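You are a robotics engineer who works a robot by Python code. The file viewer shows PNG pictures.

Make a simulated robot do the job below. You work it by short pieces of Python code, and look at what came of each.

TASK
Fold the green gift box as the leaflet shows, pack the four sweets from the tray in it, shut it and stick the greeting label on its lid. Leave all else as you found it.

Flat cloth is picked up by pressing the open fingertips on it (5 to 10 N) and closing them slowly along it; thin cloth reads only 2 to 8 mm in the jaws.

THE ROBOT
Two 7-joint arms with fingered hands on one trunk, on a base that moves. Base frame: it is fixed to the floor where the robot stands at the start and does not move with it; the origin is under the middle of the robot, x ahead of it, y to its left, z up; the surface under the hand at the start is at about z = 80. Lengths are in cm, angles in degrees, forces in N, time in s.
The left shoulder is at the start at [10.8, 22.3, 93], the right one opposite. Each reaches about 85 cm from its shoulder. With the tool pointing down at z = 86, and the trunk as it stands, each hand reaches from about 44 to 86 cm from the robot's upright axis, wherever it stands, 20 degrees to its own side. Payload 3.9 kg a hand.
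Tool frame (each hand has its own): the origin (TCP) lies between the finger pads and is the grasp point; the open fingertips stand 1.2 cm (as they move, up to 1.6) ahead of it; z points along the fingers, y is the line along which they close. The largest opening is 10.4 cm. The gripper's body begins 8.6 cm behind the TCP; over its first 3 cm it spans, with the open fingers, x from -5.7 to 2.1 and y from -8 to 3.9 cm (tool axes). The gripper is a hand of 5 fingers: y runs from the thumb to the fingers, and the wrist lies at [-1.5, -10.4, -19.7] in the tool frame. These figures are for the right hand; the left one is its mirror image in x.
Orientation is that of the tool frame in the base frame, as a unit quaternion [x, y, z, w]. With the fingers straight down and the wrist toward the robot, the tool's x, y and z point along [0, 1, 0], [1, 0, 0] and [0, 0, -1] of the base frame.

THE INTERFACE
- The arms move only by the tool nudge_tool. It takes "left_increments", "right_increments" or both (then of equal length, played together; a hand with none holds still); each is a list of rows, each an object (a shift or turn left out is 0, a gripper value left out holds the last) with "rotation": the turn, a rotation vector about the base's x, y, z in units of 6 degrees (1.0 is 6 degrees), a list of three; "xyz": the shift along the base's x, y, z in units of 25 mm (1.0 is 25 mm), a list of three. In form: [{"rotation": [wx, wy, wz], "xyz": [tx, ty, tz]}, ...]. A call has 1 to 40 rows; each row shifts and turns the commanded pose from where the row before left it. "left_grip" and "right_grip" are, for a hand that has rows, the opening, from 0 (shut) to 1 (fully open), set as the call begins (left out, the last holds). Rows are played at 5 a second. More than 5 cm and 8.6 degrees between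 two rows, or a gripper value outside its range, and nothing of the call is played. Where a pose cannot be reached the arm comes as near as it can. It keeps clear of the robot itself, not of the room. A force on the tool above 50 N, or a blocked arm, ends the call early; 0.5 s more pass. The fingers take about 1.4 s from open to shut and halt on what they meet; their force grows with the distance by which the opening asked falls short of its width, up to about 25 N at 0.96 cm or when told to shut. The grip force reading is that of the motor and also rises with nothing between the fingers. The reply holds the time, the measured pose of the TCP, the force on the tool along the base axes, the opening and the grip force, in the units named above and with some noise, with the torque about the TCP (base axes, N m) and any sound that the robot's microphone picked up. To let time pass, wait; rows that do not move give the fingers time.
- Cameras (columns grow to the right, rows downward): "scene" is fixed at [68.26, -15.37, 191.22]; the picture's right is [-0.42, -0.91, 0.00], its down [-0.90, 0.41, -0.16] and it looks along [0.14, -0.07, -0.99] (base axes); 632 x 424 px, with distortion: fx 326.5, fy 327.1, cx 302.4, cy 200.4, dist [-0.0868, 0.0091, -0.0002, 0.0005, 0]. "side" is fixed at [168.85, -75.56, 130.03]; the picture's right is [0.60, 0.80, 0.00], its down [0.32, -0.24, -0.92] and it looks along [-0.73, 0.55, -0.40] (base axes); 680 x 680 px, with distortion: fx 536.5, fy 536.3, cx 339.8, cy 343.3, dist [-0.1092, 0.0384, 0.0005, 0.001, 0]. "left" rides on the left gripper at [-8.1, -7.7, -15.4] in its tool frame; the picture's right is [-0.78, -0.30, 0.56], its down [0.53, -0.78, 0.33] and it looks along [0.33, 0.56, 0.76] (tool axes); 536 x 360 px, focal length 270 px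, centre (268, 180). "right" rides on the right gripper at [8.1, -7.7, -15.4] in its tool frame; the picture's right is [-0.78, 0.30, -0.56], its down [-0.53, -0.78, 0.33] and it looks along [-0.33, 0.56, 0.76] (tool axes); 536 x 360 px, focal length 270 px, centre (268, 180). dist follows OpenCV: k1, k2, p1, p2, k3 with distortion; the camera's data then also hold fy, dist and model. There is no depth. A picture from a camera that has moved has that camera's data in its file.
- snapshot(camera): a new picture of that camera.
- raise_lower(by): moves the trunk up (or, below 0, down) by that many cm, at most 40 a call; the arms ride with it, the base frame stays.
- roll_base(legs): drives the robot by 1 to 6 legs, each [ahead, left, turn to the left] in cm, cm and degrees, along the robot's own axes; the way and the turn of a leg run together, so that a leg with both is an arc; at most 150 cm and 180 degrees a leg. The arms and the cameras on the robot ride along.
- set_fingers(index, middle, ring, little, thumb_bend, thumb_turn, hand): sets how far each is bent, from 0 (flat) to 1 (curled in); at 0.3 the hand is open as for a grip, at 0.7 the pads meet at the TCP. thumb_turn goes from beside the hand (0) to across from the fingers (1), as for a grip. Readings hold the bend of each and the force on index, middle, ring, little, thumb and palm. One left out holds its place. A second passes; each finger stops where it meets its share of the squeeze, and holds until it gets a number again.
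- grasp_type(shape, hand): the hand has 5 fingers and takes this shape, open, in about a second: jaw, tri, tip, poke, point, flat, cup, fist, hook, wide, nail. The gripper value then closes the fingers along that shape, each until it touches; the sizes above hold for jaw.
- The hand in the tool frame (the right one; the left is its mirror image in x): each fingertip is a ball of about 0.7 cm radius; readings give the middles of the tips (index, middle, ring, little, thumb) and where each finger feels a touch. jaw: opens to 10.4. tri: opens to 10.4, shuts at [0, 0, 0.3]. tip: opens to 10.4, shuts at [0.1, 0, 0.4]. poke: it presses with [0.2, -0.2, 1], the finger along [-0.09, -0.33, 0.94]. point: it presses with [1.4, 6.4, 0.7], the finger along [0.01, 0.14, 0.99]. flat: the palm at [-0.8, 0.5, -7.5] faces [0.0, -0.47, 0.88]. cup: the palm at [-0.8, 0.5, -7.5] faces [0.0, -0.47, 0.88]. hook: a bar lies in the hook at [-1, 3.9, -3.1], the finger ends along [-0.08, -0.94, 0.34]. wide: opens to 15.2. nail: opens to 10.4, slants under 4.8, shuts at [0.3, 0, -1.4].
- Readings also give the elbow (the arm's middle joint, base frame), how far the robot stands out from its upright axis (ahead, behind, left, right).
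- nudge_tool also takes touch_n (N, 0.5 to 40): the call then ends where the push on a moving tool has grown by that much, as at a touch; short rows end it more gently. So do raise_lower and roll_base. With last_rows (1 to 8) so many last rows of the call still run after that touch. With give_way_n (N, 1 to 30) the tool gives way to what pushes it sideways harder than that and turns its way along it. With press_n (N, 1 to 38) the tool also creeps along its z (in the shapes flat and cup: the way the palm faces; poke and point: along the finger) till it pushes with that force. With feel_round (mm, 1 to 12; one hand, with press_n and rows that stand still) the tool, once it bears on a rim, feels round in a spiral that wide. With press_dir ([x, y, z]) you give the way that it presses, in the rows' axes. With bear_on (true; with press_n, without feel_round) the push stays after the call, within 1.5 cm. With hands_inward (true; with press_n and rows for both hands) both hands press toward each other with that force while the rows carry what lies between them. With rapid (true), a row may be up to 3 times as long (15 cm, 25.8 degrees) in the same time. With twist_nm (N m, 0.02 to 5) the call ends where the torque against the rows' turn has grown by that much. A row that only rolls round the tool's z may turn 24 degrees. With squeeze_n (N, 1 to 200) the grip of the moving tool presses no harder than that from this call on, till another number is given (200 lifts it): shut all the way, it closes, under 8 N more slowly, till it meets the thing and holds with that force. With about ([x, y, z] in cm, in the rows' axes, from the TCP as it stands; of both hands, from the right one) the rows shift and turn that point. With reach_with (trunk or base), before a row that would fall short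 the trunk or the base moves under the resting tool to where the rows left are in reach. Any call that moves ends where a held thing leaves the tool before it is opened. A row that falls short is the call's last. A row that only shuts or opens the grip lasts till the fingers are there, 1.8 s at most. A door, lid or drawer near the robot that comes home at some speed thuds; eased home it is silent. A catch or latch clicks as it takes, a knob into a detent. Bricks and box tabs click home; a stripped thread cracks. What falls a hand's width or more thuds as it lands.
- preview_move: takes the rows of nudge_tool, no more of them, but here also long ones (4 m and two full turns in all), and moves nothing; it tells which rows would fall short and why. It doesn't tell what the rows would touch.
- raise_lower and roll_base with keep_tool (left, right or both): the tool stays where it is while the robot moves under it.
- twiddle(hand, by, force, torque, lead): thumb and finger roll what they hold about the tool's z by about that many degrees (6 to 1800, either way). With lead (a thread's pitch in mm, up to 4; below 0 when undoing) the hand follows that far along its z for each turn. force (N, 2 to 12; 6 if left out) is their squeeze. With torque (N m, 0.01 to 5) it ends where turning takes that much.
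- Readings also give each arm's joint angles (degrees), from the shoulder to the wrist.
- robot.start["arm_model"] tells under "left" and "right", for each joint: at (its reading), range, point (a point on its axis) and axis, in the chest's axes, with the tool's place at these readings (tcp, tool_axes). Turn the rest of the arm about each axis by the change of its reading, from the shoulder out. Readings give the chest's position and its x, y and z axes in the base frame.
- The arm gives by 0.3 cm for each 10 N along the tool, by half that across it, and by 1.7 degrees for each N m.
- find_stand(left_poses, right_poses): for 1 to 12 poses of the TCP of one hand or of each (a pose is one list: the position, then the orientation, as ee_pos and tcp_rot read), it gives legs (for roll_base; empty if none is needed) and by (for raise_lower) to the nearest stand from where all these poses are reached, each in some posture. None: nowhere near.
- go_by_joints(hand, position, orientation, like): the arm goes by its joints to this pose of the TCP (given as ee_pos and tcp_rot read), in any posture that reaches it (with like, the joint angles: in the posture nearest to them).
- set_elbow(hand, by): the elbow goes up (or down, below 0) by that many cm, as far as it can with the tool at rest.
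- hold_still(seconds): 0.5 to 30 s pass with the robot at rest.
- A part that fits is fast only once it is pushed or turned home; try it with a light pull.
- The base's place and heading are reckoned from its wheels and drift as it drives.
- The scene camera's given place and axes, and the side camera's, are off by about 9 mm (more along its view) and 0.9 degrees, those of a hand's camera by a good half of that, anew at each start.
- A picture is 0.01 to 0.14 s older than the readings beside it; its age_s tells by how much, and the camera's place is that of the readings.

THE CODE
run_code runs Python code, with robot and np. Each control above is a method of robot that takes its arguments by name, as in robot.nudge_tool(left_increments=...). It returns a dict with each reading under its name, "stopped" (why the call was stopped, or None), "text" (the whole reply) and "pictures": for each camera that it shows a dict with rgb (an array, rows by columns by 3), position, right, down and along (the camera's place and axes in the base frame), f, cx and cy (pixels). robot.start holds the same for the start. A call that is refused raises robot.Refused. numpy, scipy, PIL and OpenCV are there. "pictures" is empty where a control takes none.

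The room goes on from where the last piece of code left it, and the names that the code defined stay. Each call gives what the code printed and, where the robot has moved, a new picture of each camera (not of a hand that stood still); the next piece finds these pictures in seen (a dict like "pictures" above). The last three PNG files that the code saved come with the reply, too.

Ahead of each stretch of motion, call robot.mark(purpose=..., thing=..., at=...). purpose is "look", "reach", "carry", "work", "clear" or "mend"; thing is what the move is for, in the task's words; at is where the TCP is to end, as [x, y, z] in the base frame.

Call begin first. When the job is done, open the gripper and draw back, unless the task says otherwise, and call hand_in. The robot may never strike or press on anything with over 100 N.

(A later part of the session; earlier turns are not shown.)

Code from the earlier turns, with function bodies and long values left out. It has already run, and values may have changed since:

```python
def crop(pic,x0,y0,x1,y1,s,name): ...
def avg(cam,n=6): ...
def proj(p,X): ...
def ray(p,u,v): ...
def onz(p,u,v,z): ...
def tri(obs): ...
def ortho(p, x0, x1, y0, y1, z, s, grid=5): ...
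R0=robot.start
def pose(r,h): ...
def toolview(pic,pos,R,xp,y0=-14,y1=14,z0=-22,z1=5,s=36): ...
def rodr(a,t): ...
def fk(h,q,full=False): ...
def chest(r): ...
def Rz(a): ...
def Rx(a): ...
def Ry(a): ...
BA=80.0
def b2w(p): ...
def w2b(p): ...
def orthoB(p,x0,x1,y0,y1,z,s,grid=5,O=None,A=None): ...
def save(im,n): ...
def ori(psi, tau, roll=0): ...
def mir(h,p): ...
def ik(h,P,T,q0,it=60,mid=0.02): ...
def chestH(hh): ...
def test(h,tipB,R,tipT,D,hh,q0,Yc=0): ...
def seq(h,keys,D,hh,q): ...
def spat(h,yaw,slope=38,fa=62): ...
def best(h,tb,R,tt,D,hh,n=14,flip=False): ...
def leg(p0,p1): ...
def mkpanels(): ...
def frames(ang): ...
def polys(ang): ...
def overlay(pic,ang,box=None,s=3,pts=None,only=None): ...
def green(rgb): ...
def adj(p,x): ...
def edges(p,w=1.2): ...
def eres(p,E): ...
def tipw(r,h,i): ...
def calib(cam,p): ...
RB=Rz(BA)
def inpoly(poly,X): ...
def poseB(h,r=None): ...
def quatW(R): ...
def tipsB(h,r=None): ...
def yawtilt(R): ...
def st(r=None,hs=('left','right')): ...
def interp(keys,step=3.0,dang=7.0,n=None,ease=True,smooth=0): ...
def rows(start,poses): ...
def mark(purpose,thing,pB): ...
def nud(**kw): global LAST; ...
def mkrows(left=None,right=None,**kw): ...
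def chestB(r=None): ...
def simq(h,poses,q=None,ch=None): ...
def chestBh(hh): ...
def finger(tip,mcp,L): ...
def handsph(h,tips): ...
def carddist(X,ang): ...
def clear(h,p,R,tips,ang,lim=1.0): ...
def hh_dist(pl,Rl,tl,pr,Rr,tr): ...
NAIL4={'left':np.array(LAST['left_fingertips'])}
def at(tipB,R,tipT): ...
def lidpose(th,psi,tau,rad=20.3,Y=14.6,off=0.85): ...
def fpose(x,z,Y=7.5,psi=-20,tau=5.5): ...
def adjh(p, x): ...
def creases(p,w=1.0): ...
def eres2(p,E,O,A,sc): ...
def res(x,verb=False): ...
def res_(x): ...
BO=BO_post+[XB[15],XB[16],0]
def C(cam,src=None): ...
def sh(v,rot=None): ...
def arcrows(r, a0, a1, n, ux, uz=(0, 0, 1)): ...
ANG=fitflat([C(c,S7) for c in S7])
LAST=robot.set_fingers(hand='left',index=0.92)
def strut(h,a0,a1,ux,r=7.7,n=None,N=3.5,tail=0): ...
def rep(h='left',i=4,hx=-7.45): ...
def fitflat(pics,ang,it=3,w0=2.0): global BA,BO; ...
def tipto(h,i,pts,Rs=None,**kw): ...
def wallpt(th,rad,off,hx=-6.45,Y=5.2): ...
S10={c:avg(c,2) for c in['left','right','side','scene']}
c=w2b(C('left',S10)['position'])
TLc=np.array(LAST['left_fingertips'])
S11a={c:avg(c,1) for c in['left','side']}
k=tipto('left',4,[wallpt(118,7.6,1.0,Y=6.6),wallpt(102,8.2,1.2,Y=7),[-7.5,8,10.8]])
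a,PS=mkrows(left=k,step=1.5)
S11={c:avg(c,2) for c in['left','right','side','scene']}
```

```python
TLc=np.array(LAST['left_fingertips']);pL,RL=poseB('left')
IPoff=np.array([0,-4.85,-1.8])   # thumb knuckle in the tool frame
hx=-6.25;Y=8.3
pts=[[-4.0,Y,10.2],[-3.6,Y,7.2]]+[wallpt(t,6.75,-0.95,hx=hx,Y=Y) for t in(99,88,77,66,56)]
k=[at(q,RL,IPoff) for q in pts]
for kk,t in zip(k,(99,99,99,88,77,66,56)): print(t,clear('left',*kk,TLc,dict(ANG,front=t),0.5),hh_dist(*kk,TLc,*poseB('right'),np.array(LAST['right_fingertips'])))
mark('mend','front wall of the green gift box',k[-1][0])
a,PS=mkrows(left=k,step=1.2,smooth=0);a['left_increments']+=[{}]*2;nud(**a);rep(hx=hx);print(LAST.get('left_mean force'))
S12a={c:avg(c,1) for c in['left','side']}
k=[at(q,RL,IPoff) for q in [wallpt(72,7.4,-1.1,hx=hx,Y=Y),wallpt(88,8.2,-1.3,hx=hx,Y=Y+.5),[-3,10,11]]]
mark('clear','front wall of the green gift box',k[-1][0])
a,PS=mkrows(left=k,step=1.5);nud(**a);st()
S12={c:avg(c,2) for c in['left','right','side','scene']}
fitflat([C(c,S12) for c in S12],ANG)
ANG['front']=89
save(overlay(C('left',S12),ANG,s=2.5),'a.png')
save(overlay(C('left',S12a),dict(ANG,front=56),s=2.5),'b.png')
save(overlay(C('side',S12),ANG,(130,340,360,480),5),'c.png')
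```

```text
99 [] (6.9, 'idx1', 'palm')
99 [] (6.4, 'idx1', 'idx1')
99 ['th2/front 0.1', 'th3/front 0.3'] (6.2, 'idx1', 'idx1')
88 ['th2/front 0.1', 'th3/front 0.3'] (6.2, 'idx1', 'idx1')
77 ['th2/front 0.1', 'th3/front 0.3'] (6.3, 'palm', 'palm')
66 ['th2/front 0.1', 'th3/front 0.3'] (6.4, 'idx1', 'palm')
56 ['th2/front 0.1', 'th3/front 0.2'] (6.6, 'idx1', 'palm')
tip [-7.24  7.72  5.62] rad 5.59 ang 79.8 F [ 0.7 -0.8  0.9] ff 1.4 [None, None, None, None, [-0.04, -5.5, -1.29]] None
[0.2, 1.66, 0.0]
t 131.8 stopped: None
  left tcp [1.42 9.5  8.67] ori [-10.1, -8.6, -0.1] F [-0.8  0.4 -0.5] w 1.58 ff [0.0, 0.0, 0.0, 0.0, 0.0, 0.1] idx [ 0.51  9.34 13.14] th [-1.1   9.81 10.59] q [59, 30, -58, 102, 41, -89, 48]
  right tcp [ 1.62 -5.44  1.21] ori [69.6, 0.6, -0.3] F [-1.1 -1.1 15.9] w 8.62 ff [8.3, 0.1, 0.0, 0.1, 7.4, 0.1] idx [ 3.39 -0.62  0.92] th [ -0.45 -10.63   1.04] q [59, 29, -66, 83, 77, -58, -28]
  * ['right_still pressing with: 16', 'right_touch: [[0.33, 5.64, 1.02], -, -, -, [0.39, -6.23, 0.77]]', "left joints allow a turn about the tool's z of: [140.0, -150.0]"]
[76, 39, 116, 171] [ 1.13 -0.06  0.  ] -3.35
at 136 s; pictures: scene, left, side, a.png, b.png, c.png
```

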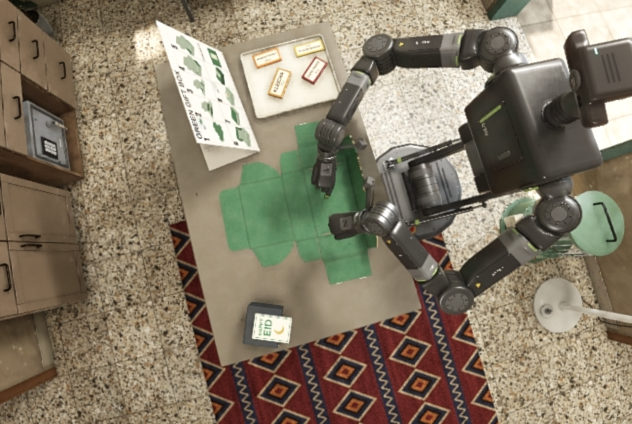

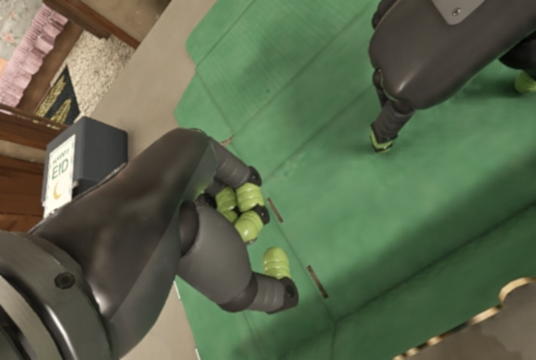

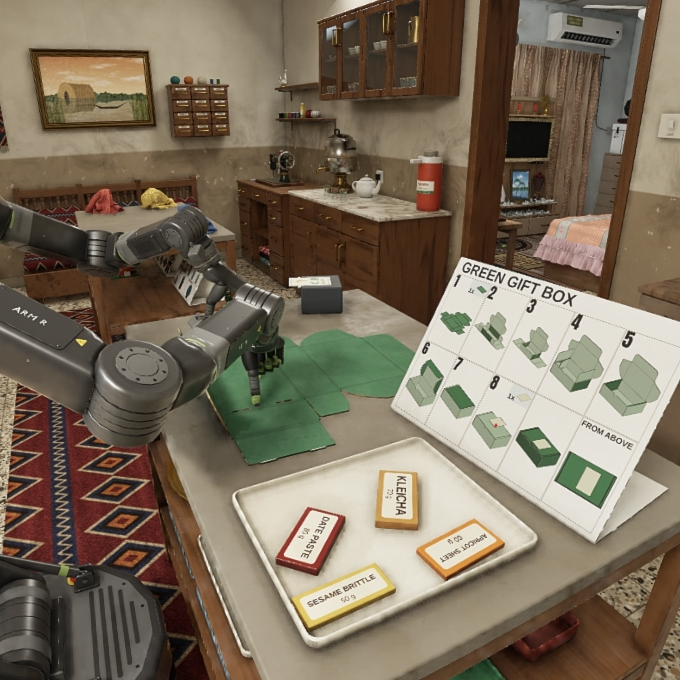

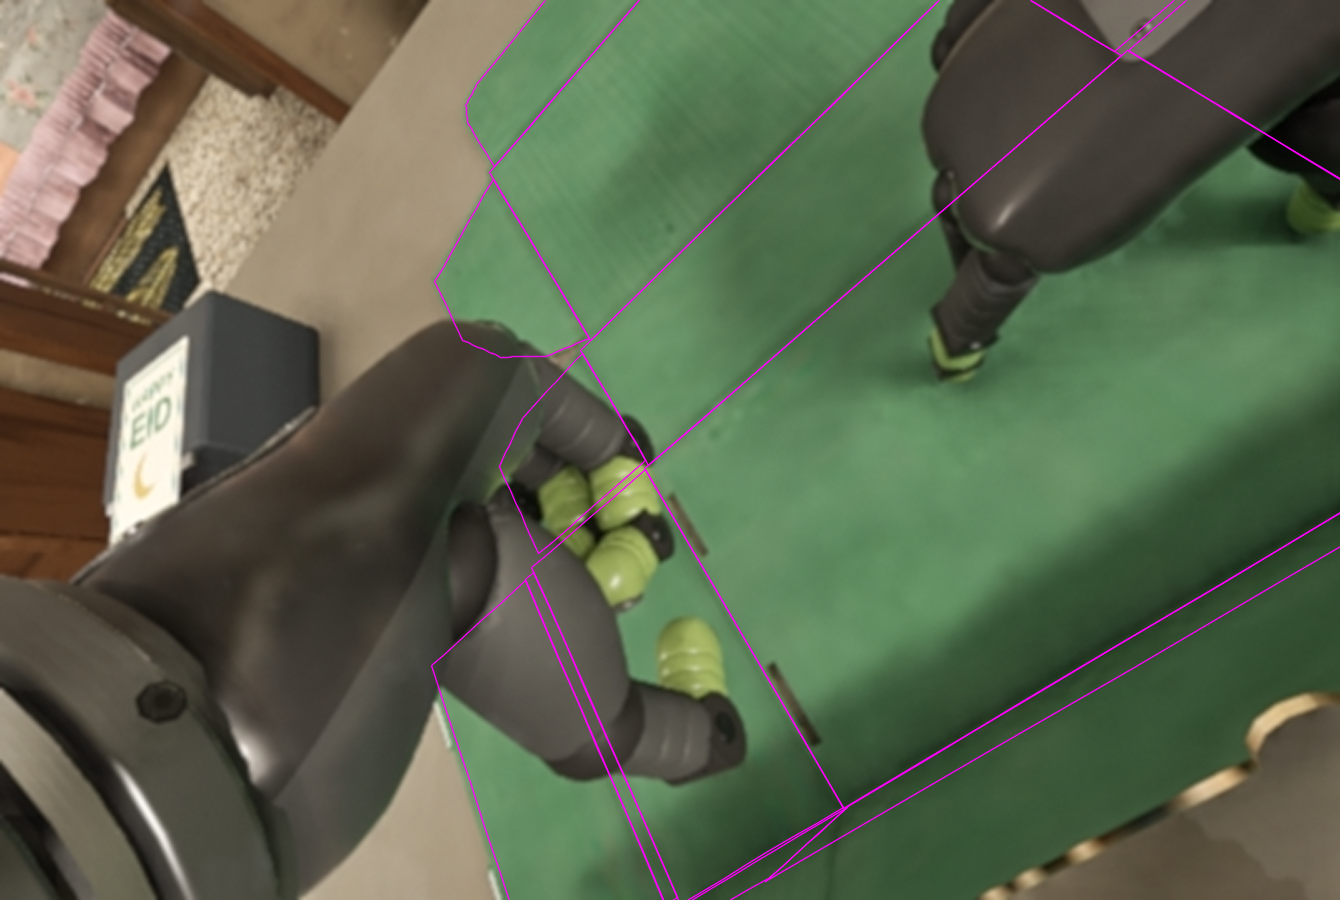

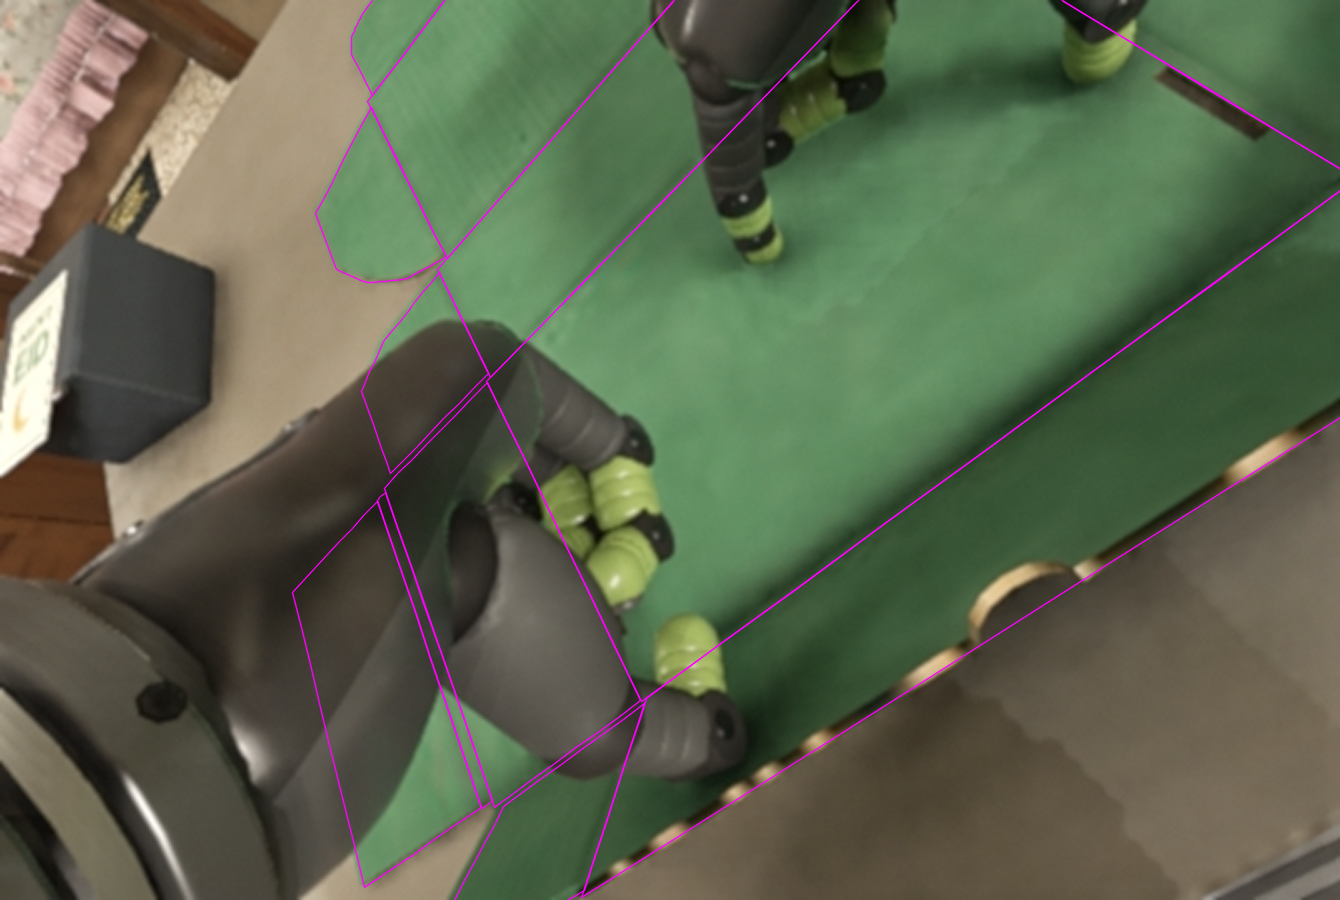

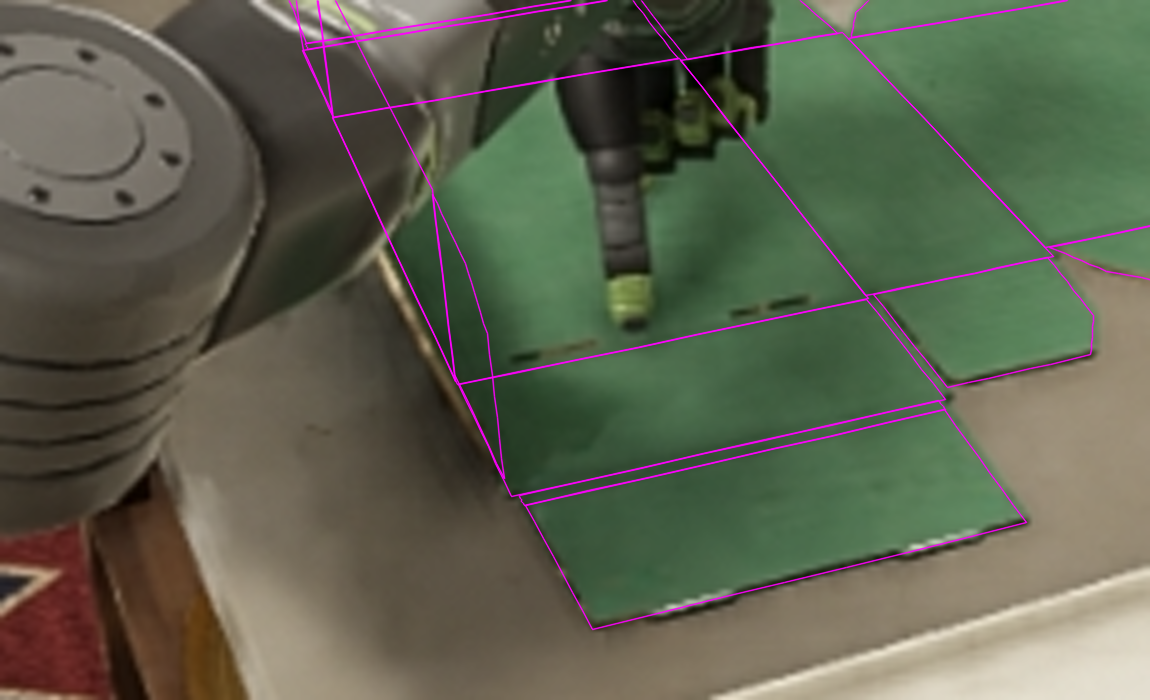

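```python
hx=-6.27;Y=7.5
k=tipto('left',4,[[-7,9,10.0],[-10.2,8,9.2],wallpt(67,7.7,1.25,hx=hx,Y=Y),wallpt(72,7.1,.9,hx=hx,Y=Y)]+[wallpt(t,7.0,.85,hx=hx,Y=Y) for t in(84,96,108,116,123)])
for kk in k[:4]: print(clear('left',*kk,TLc,dict(ANG,front=68),0.5))
mark('mend','front wall of the green gift box',k[-1][0])
a,PS=mkrows(left=k,step=1.3);a['left_increments']+=[{}]*2;nud(**a);rep(hx=hx);print(LAST.get('left_mean force'))
S13a={c:avg(c,1) for c in['left']}
mark('clear','front wall of the green gift box',[0,11,11])
k=tipto('left',4,[wallpt(110,7.6,1.0,hx=hx,Y=Y),wallpt(96,8.4,1.1,hx=hx,Y=Y+.5),[-6,9.5,11]]);a,PS=mkrows(left=k,step=1.5);nud(**a);st()
S13={c:avg(c,2) for c in['left','right','side','scene']}
fitflat([C(c,S13) for c in S13],ANG)
ANG['front']=89
save(overlay(C('left',S13),ANG,s=2),'a.png')
save(overlay(C('left',S13a),dict(ANG,front=122),s=2),'b.png')
save(overlay(C('side',S13),ANG,(130,340,360,480),4),'c.png')
```

```text
[]
[]
['idx2/front 0.5']
['th3/front -0.4']
tip [-3.32  7.26  6.13] rad 6.7 ang 116.2 F [-3.5  0.1  0.9] ff 3.2 [None, None, None, None, [0.14, -2.41, -0.71]] None
[-0.35, -3.54, 0.64]
t 143.8 stopped: None
  left tcp [-3.35  9.45  9.21] ori [-10.0, -8.6, -0.2] F [1.  0.3 0.1] w 1.62 ff [0.0, 0.0, 0.0, 0.0, 0.0, 0.0] idx [-4.25  9.29 13.68] th [-5.91  9.65 11.11] q [57, 32, -58, 113, 41, -94, 54]
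  right tcp [ 1.68 -5.38  1.21] ori [70.3, 0.8, -0.6] F [ 0.8  0.6 15. ] w 8.49 ff [9.2, 0.0, 0.0, 0.1, 6.3, 0.1] idx [ 3.39 -0.54  0.94] th [ -0.38 -10.64   1.04] q [59, 28, -66, 83, 77, -58, -29]
  * ['right_still pressing with: 16', 'right_touch: [[0.27, 5.62, 1.05], -, -, -, [0.29, -6.21, 0.87]]', "left joints allow a turn about the tool's z of: [210.0, -140.0]"]
[74, 37, 114, 175] [ 1.11 -0.15  0.  ] -3.27
at 149 s; pictures: scene, left, side, a.png, b.png, c.png
```

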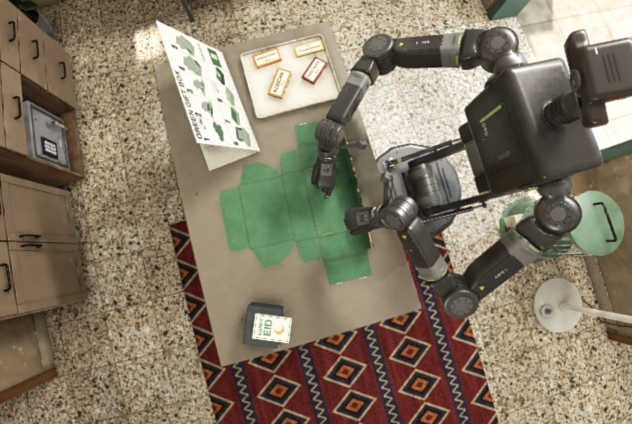

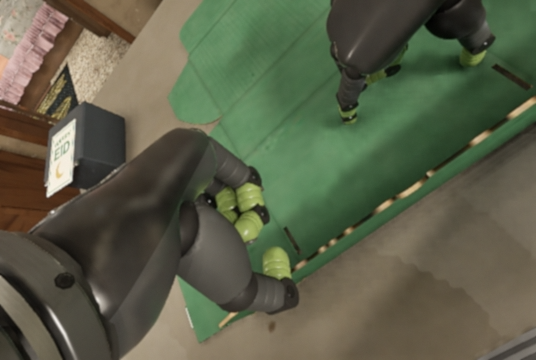

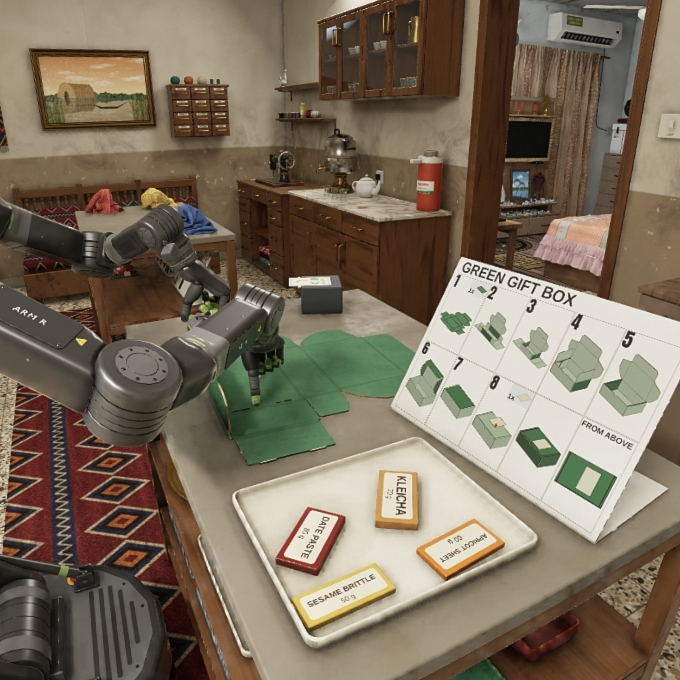

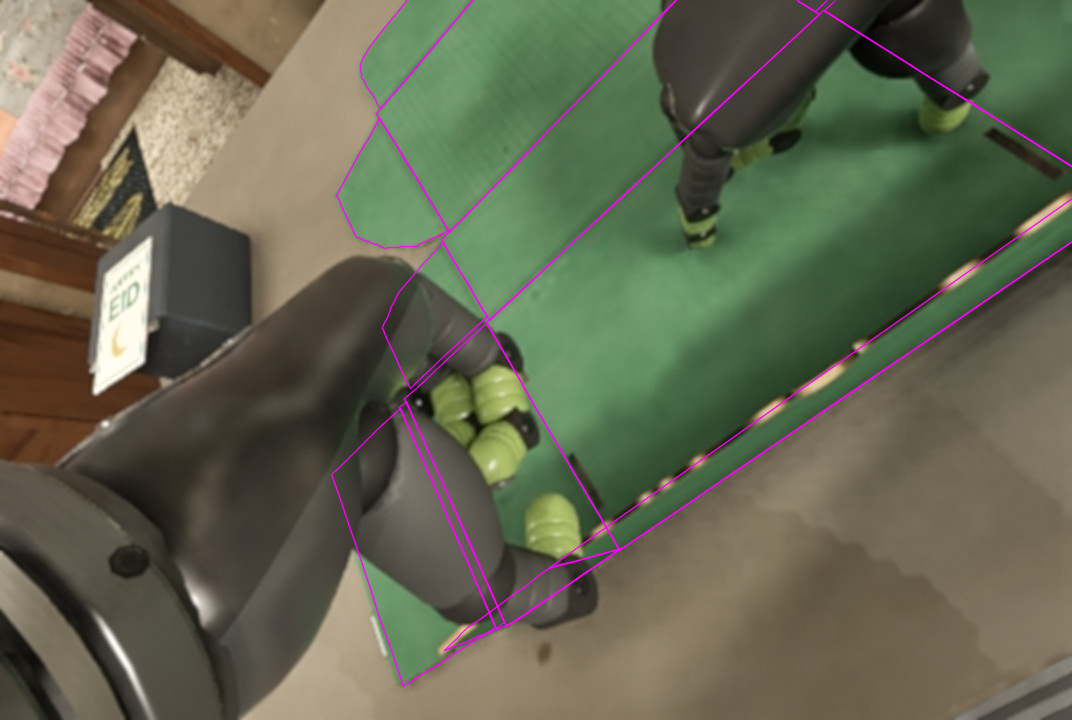

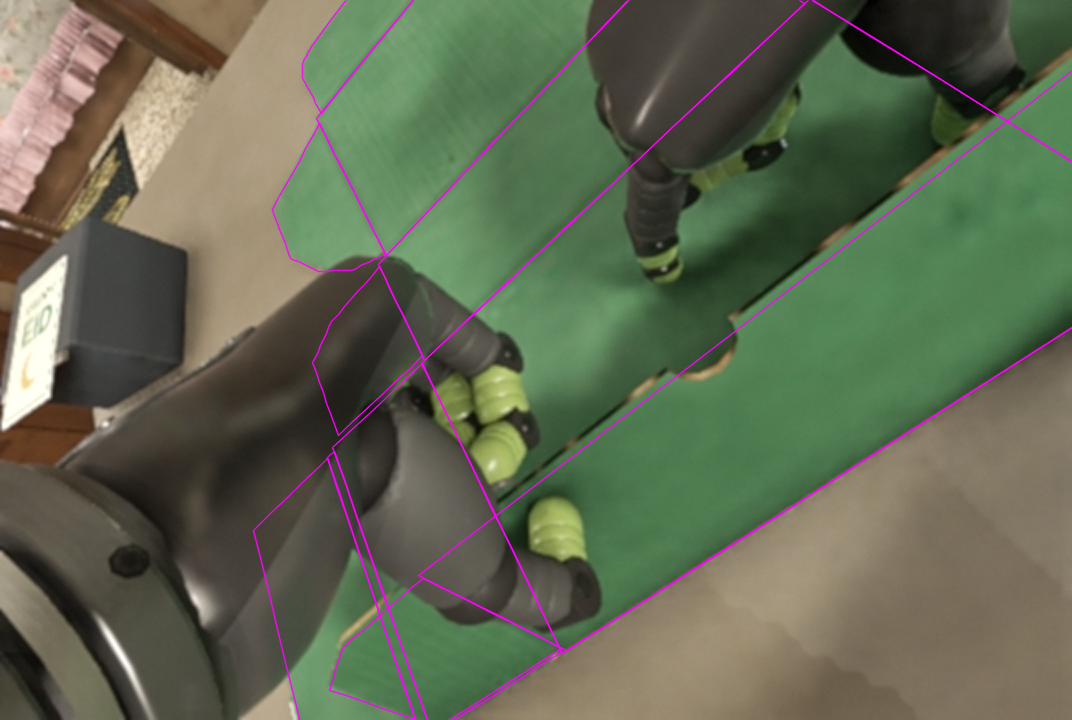

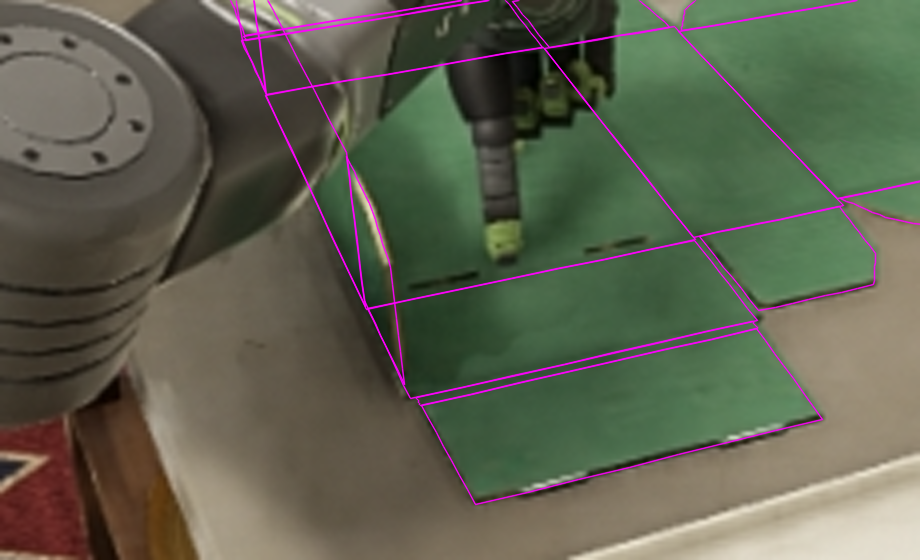

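```python
# move the working frame onto the blank as it now lies
def rebase(ang):
    global BO,BA,RB
    BO=b2w([ang.get('dx',0),ang.get('dy',0),0]);BA=BA+ang.get('yaw',0);RB=Rz(BA);ang.update(dx=0,dy=0,yaw=0)
rebase(ANG);print(BO,BA,ANG);st()
TR=np.array([[0.0,5.3,0.35],[-0.92,-0.45,-4.74],[-2.48,-0.72,-5.55],[-3.58,-0.88,-6.14],[0.2,-5.7,0.15]])
SR,NR=handsph('right',TR);mask=~np.isin(NR,['idx3','th3'])
def mincl(p,R,angs):
    X=p+SR[:,:3]@R.T;m=(X[:,2]-SR[:,3])[mask].min()-0.25
    for ang in angs:
        D=carddist(X,ang)
        for n in ['back','lid','tuck','dustR','ebR','front','efR']: m=min(m,(D[n]-SR[:,3]).min())
    return m
angs=[dict(front=89,back=123,lid=7)]
res_=[]
rs=np.random.RandomState(1)
from scipy.optimize import minimize
for Yi in(-6,-8,-10,-13,-16):
    best_=None
    for tr in range(4):
        f=lambda x:-mincl(*at([x[0],Yi,0.9],ori(x[1]*10,0,x[2]*10),TR[0]),angs)
        s=minimize(f,[rs.uniform(-2,4),rs.uniform(0,9),rs.uniform(-3,4)],method='Nelder-Mead',options=dict(maxfev=90,initial_simplex=None))
        if best_ is None or s.fun<best_.fun: best_=s
    x=best_.x;p,R=at([x[0],Yi,0.9],ori(x[1]*10,0,x[2]*10),TR[0]);print(Yi,np.round(x*[1,10,10],1),round(-best_.fun,2),np.round(p+R@TR[4],1))
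```

```text
[ 81.37968444 -33.41760843  80.        ] 76.73 {'dx': 0, 'dy': 0, 'yaw': 0, 'front': 89}
t 143.8 stopped: None
  left tcp [-5.    9.33  9.21] ori [-6.7, -8.6, -0.2] F [1.  0.3 0.1] w 1.62 ff [0.0, 0.0, 0.0, 0.0, 0.0, 0.0] idx [-5.89  9.12 13.68] th [-7.56  9.39 11.11] q [57, 32, -58, 113, 41, -94, 54]
  right tcp [ 0.87 -5.19  1.21] ori [73.5, 0.8, -0.6] F [ 0.8  0.7 15. ] w 8.49 ff [9.2, 0.0, 0.0, 0.1, 6.3, 0.1] idx [ 2.3  -0.26  0.94] th [ -0.89 -10.56   1.04] q [59, 28, -66, 83, 77, -58, -29]
  * ['right_still pressing with: 16', 'right_touch: [[0.27, 5.62, 1.05], -, -, -, [0.29, -6.21, 0.87]]', "left joints allow a turn about the tool's z of: [210.0, -140.0]"]
-6 [-1.2 12.4 -2.5] 0.39 [-12.   -8.2   1.1]
-8 [ -1.8  36.1 -14. ] 0.44 [-10.8 -14.3   1. ]
-10 [-1.4 22.9 -8. ] 0.47 [-11.6 -14.1   1.1]
-13 [ -0.3  67.5 -29. ] 0.03 [ -4.7 -23.1   1. ]
-16 [-1.2 34.   9.3] 1.42 [-10.4 -22.    1.1]
at 149 s; pictures: none, as the robot has not moved
```

```python
JAW={'right':np.array(R0['right_fingertips']),'left':np.array(R0['left_fingertips'])}
TI4=NAIL4['left'][0]
def lidpose(th,psi,tau,rad=21.5,Y=14.4,off=0.55):
    t=np.radians(th);return at([7.8+rad*np.cos(t)+off*np.sin(t),Y,0.125+rad*np.sin(t)-off*np.cos(t)],ori(psi,tau),TI4)
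for X,psi,tau in[(-1.5,0,-3),(-2.5,0,-3),(-2.5,8,-2),(-3,5,-2)]:
    hp=at([X,-1,0.9],ori(psi,tau),JAW['right'][0])
    print(X,psi,tau,clear('right',*hp,JAW['right'],dict(front=89,back=123,lid=6),1.5),hh_dist(*lidpose(127,-10,-6.5,20),NAIL4['left'],*hp,JAW['right']))
sc=at([30.0,14.8,0.8],ori(15,-6.5),TI4)
for hh in(2,5,8):
    print(hh,simq('left',[sc,sc]+[lidpose(t,p_,-6.5) for t,p_ in((30,10),(60,0),(90,-8),(127,-10))],ch=chestBh(hh))[1:])
    print('   R',simq('right',[hp,hp],ch=chestBh(hh))[1])
print(robot.find_stand(left_poses=[b2w(sc[0]).tolist()+quatW(sc[1])])['text'])
for t,p_ in((30,10),(60,0),(90,-8),(127,-10)): print(t,clear('left',*lidpose(t,p_,-6.5),NAIL4['left'],dict(front=89,back=t-4,lid=6),1.5))
```

```text
-1.5 0 -3 ['idx2/base 1.5', 'idx3/base -0.1', 'mid2/base 1.4', 'mid3/base -0.2', 'ring3/base 0.2', 'th1/front 1.1', 'wristj/tuck 1.2', 'idx3/table 0.2', 'mid3/table 0.1', 'ring3/table 0.5', 'th3/table 0.9'] (6.8, 'th2', 'cam')
-2.5 0 -3 ['idx2/base 1.5', 'idx3/base -0.1', 'mid2/base 1.4', 'mid3/base -0.2', 'ring3/base 0.2', 'palm/front 1.1', 'idx3/table 0.2', 'mid3/table 0.1', 'ring3/table 0.5', 'th3/table 0.9'] (7.2, 'th2', 'cam')
-2.5 8 -2 ['idx2/base 1.5', 'idx3/base -0.1', 'mid2/base 1.4', 'mid3/base -0.2', 'ring3/base 0.2', 'palm/front 1.0', 'idx3/table 0.2', 'mid3/table 0.1', 'ring3/table 0.5', 'th3/table 0.7'] (9.5, 'th2', 'cam')
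-3 5 -2 ['idx2/base 1.5', 'idx3/base -0.1', 'mid2/base 1.4', 'mid3/base -0.2', 'ring3/base 0.2', 'palm/front 0.8', 'idx3/table 0.2', 'mid3/table 0.1', 'ring3/table 0.5', 'th3/table 0.7'] (8.9, 'th2', 'cam')
2 [([103, 6, -54, 37, 39, -82, 37], 0.0, 0), ([109, 11, -53, 48, 45, -93, 34], 0.0, 0), ([114, 20, -52, 67, 57, -105, 34], 0.0, 0), ([119, 32, -55, 91, 76, -110, 43], 0.0, 0), ([122, 46, -57, 121, 92, -108, 63], 0.0, 0)]
   R ([113, 21, -81, 131, 66, -104, 101], 0.0, 0)
5 [([99, 3, -54, 29, 38, -75, 35], 0.0, 0), ([104, 10, -53, 45, 43, -89, 34], 0.0, 0), ([108, 20, -52, 68, 55, -102, 34], 0.0, 0), ([111, 32, -53, 93, 71, -108, 42], 0.0, 0), ([112, 46, -56, 124, 87, -107, 62], 0.0, 0)]
   R ([101, 21, -80, 130, 57, -106, 97], 0.0, 0)
8 [([100, -5, -53, 7, 38, -63, 28], 0.0, 0), ([99, 8, -52, 42, 41, -85, 32], 0.0, 0), ([101, 20, -51, 68, 51, -99, 33], 0.0, 0), ([102, 32, -52, 94, 67, -107, 41], 0.0, 0), ([101, 46, -54, 125, 80, -106, 61], 0.0, 0)]
   R ([88, 21, -77, 128, 47, -108, 91], 0.0, 0)
legs: [[0.0, 0.0, -30.0]]
by: -20.0
30 ['idx2/dustL 1.2', 'idx3/dustL -0.2', 'mid1/dustL 1.4', 'mid2/dustL 1.0']
60 ['idx2/dustL 1.2', 'idx3/dustL -0.2', 'mid2/dustL 1.4']
90 ['idx2/dustL 1.2', 'idx3/dustL -0.2']
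127 ['idx2/dustL 0.9', 'idx3/dustL -0.2']
at 151 s; pictures: scene, side
```

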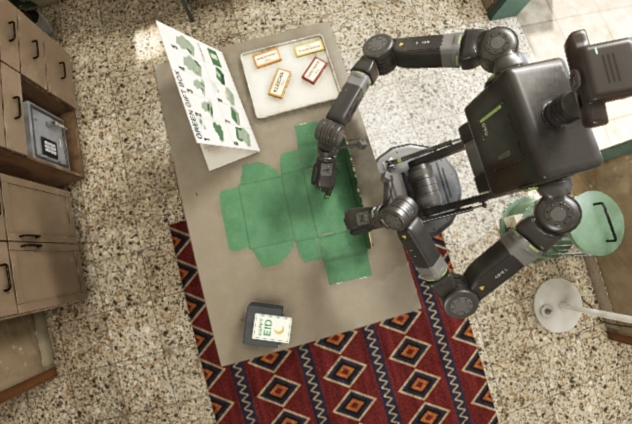

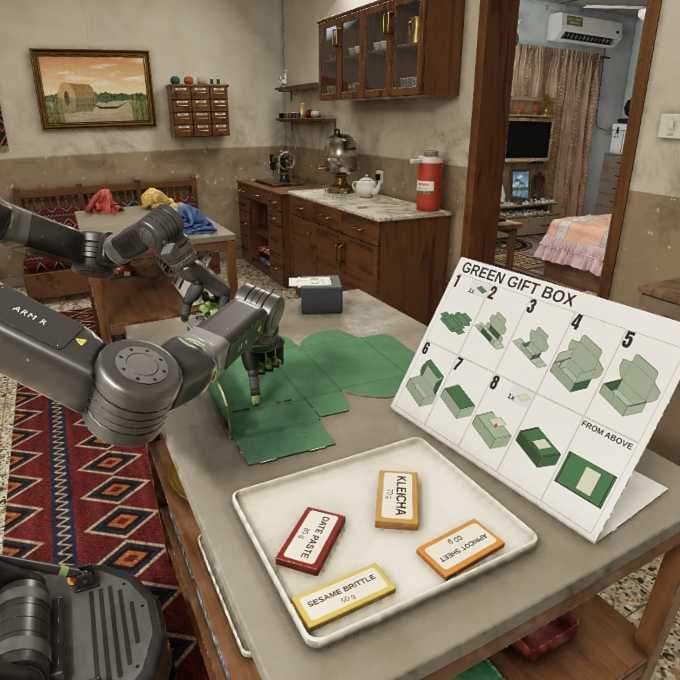

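```python
hp=at([-2.3,-1.5,0.9],ori(8,-2.5),JAW['right'][0])
pR,RR=poseB('right')
kr=[(pR+[0,0,7],RR),(np.array([-1,-4.5,10.5]),ori(55,0)),(hp[0]+[0,0,9.3],hp[1])]
kl=[(np.array([4,13,10.]),ori(0,-8)),(np.array([13,15,8.]),ori(8,-7))]
a,PS=mkrows(left=kl,right=kr,step=3,smooth=1)
print([clear('right',*p,TR,ANG,0.8) for p in PS['right']],min(hh_dist(*l,NAIL4['left'],*r_,TR) for l,r_ in zip(PS['left'],PS['right'])))
mark('reach','back wall and lid of the green gift box',sc[0])
nud(**a,left_grip=0.38);st()
LAST=robot.grasp_type(shape='jaw',hand='right')
LAST=robot.raise_lower(by=-17,keep_tool='both');st();print(LAST['chest position'],LAST['chest axes'],LAST['left_fingertips'])
a,PS=mkrows(left=[(sc[0]+[-3,0,3],sc[1]),sc],right=[(hp[0]+[0,0,1],hp[1])])
print(robot.preview_move(**a)['text'])
```

```text
[[], [], [], [], [], [], [], [], [], [], [], [], []] (6.4, 'cam', 'palm')
t 155.8 stopped: None
  left tcp [13.01 14.86  7.96] ori [8.0, -7.0, 0.2] F [ 0.3 -0.  -1.8] w 4.02 ff [0.0, 0.1, 0.0, 0.0, 0.0, 0.0] idx [15.87 15.06  9.04] th [10.57 14.31  9.75] q [67, 21, -56, 69, 38, -80, 44]
  right tcp [-8.17 -3.06  9.46] ori [8.0, -3.0, 0.5] F [-0.1  0.3 -0.1] w 9.64 ff [0.1, 0.0, 0.1, 0.0, 0.0, 0.1] idx [-2.48 -2.24  8.96] th [-14.06  -3.94   9.69] q [60, 23, -68, 118, 32, -99, 70]
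  * ["left joints allow a turn about the tool's z of: [70.0, -70.0]", "right joints allow a turn about the tool's z of: [100.0, -230.0]"]
t 160.6 stopped: None
  left tcp [12.99 14.88  8.05] ori [8.0, -6.9, 0.3] F [0.3 0.2 0.9] w 4.02 ff [0.0, 0.0, 0.0, 0.0, 0.0, 0.0] idx [15.84 15.07  9.13] th [10.54 14.33  9.83] q [93, 24, -47, 87, 46, -107, 47]
  right tcp [-8.15 -3.03  9.53] ori [8.0, -3.2, 0.4] F [ 0.4 -0.1  0.1] w 9.41 ff [0.0, 0.0, 0.0, 0.0, 0.2, 0.0] idx [-2.46 -1.65  9.03] th [-14.04  -3.91   9.79] q [106, 20, -62, 126, 69, -115, 88]
[72.68, -77.62, 98.54] [[0.1966, 0.9379, -0.2858], [-0.9787, 0.2051, -0.0004], [0.0583, 0.2798, 0.9583]] [[-0.2, 2.7, -1.42], [0.91, -0.46, -4.7], [2.49, -0.7, -5.55], [3.66, -0.9, -6.12], [-0.2, -2.7, -1.47]]
every row is in reach
left fingertips at the last pose, as now bent (base frame): [[73.9, -0.7, 80.7], [72.9, -3.4, 84.4], [71.3, -3.7, 85.2], [70.2, -3.8, 85.8], [74.1, -6.1, 81.4]]
right fingertips at the last pose, as now bent (base frame): [[82.4, -35.9, 81.9], [84.1, -36.1, 81.7], [85.8, -36.2, 82.0], [87.3, -36.7, 83.9], [81.9, -47.7, 82.5]]
at 161 s; pictures: scene, right, left, side
```

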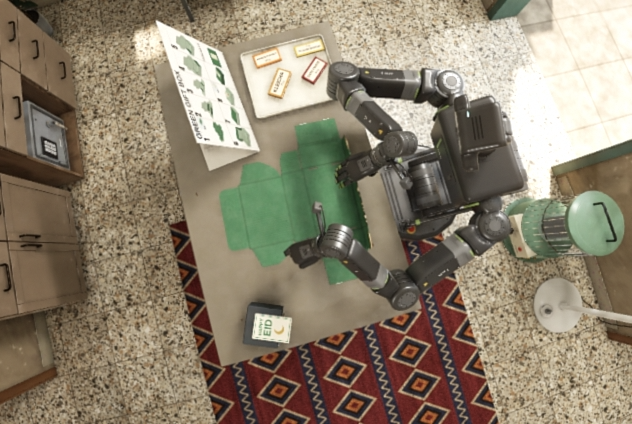

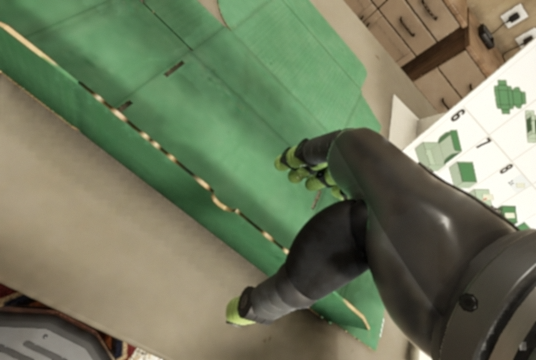

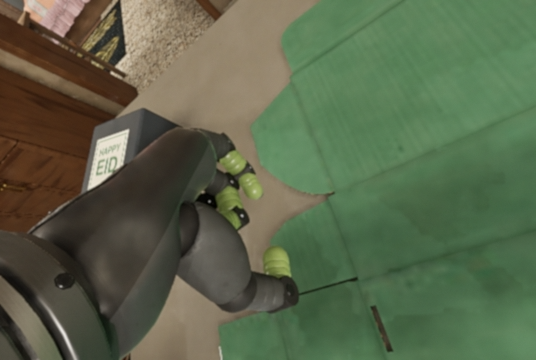

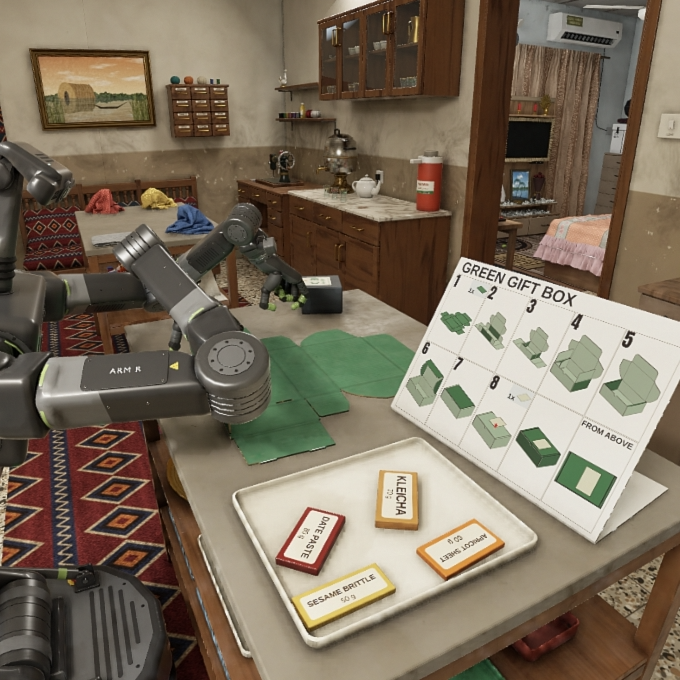

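```python
A2=dict(ANG);fitflat([C('left'),C('right'),C('scene')],A2,w0=1.2)
TI4=np.array(LAST['left_fingertips'][0])
sc=at([30.1,14.9,1.5],ori(15,-6),TI4)
a,PS=mkrows(left=[(sc[0]+[-3,0,2.5],sc[1]),sc],right=[(hp[0]+[0,0,0.6],hp[1])],step=2.2,smooth=1)
nud(**a);st()
mark('work','green gift box blank (hold its base)',hp[0])
nud(right_increments=[{}]*7,press_n=17,bear_on=True,press_dir=[0,0,-1]);st()
S14={c:avg(c,2) for c in['left','right']}
A2=dict(ANG);fitflat([C('left',S14)],A2,w0=1.2)
save(overlay(C('left',S14),ANG,s=2.5,pts=b2w(tipsB('left')*[1,1,0])),'a.png')
save(overlay(C('right',S14),ANG,s=2),'b.png')
```

```text
[74, 106, 153] [0.12 0.28 0.  ] -0.43
t 166.3 stopped: None
  left tcp [27.37 14.2  -0.1 ] ori [14.8, -6.3, -0.0] F [0.2 0.6 0. ] w 4.02 ff [0.1, 0.1, 0.1, 0.0, 0.1, 0.0] idx [30.17 14.73  1.01] th [24.98 13.37  1.66] q [100, 6, -53, 36, 37, -79, 36]
  right tcp [-7.99 -2.96  2.1 ] ori [7.9, -2.6, -0.0] F [-0.7 -0.7  0.2] w 9.41 ff [0.1, 0.0, 0.0, 0.0, 0.1, 0.1] idx [-2.28 -1.6   1.66] th [-13.88  -3.83   2.29] q [111, 25, -83, 131, 64, -99, 96]
  * ["left joints allow a turn about the tool's z of: [40.0, -20.0]", "right joints allow a turn about the tool's z of: [120.0, -250.0]"]
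t 168.4 stopped: None
  left tcp [27.2  14.41  0.07] ori [14.8, -6.3, -0.0] F [-0.7 -0.4  0. ] w 4.02 ff [0.0, 0.0, 0.0, 0.0, 0.1, 0.0] idx [29.99 14.94  1.18] th [24.81 13.57  1.83] q [100, 5, -53, 35, 38, -79, 36]
  right tcp [-7.88 -3.01  1.56] ori [7.8, -0.2, -0.0] F [-5.3 -1.9 18.2] w 9.37 ff [0.1, 18.6, 0.0, 0.0, 0.1, 0.1] idx [-2.16 -1.65  1.37] th [-13.78  -3.87   1.5 ] q [110, 25, -85, 132, 60, -99, 98]
  * ['left_mean force: [-0.04, 0.03, -0.15]', 'right_mean force: [0.18, -2.82, 12.16]', 'right_still pressing with: 17', 'right_touch: [-, [-0.92, 6.15, 1.17], -, -, -]', "right joints allow a turn about the tool's z of: [120.0, -250.0]"]
[32] [0.33 0.12 0.  ] 0.07
at 171 s; pictures: scene, right, left, side, a.png, b.png
```

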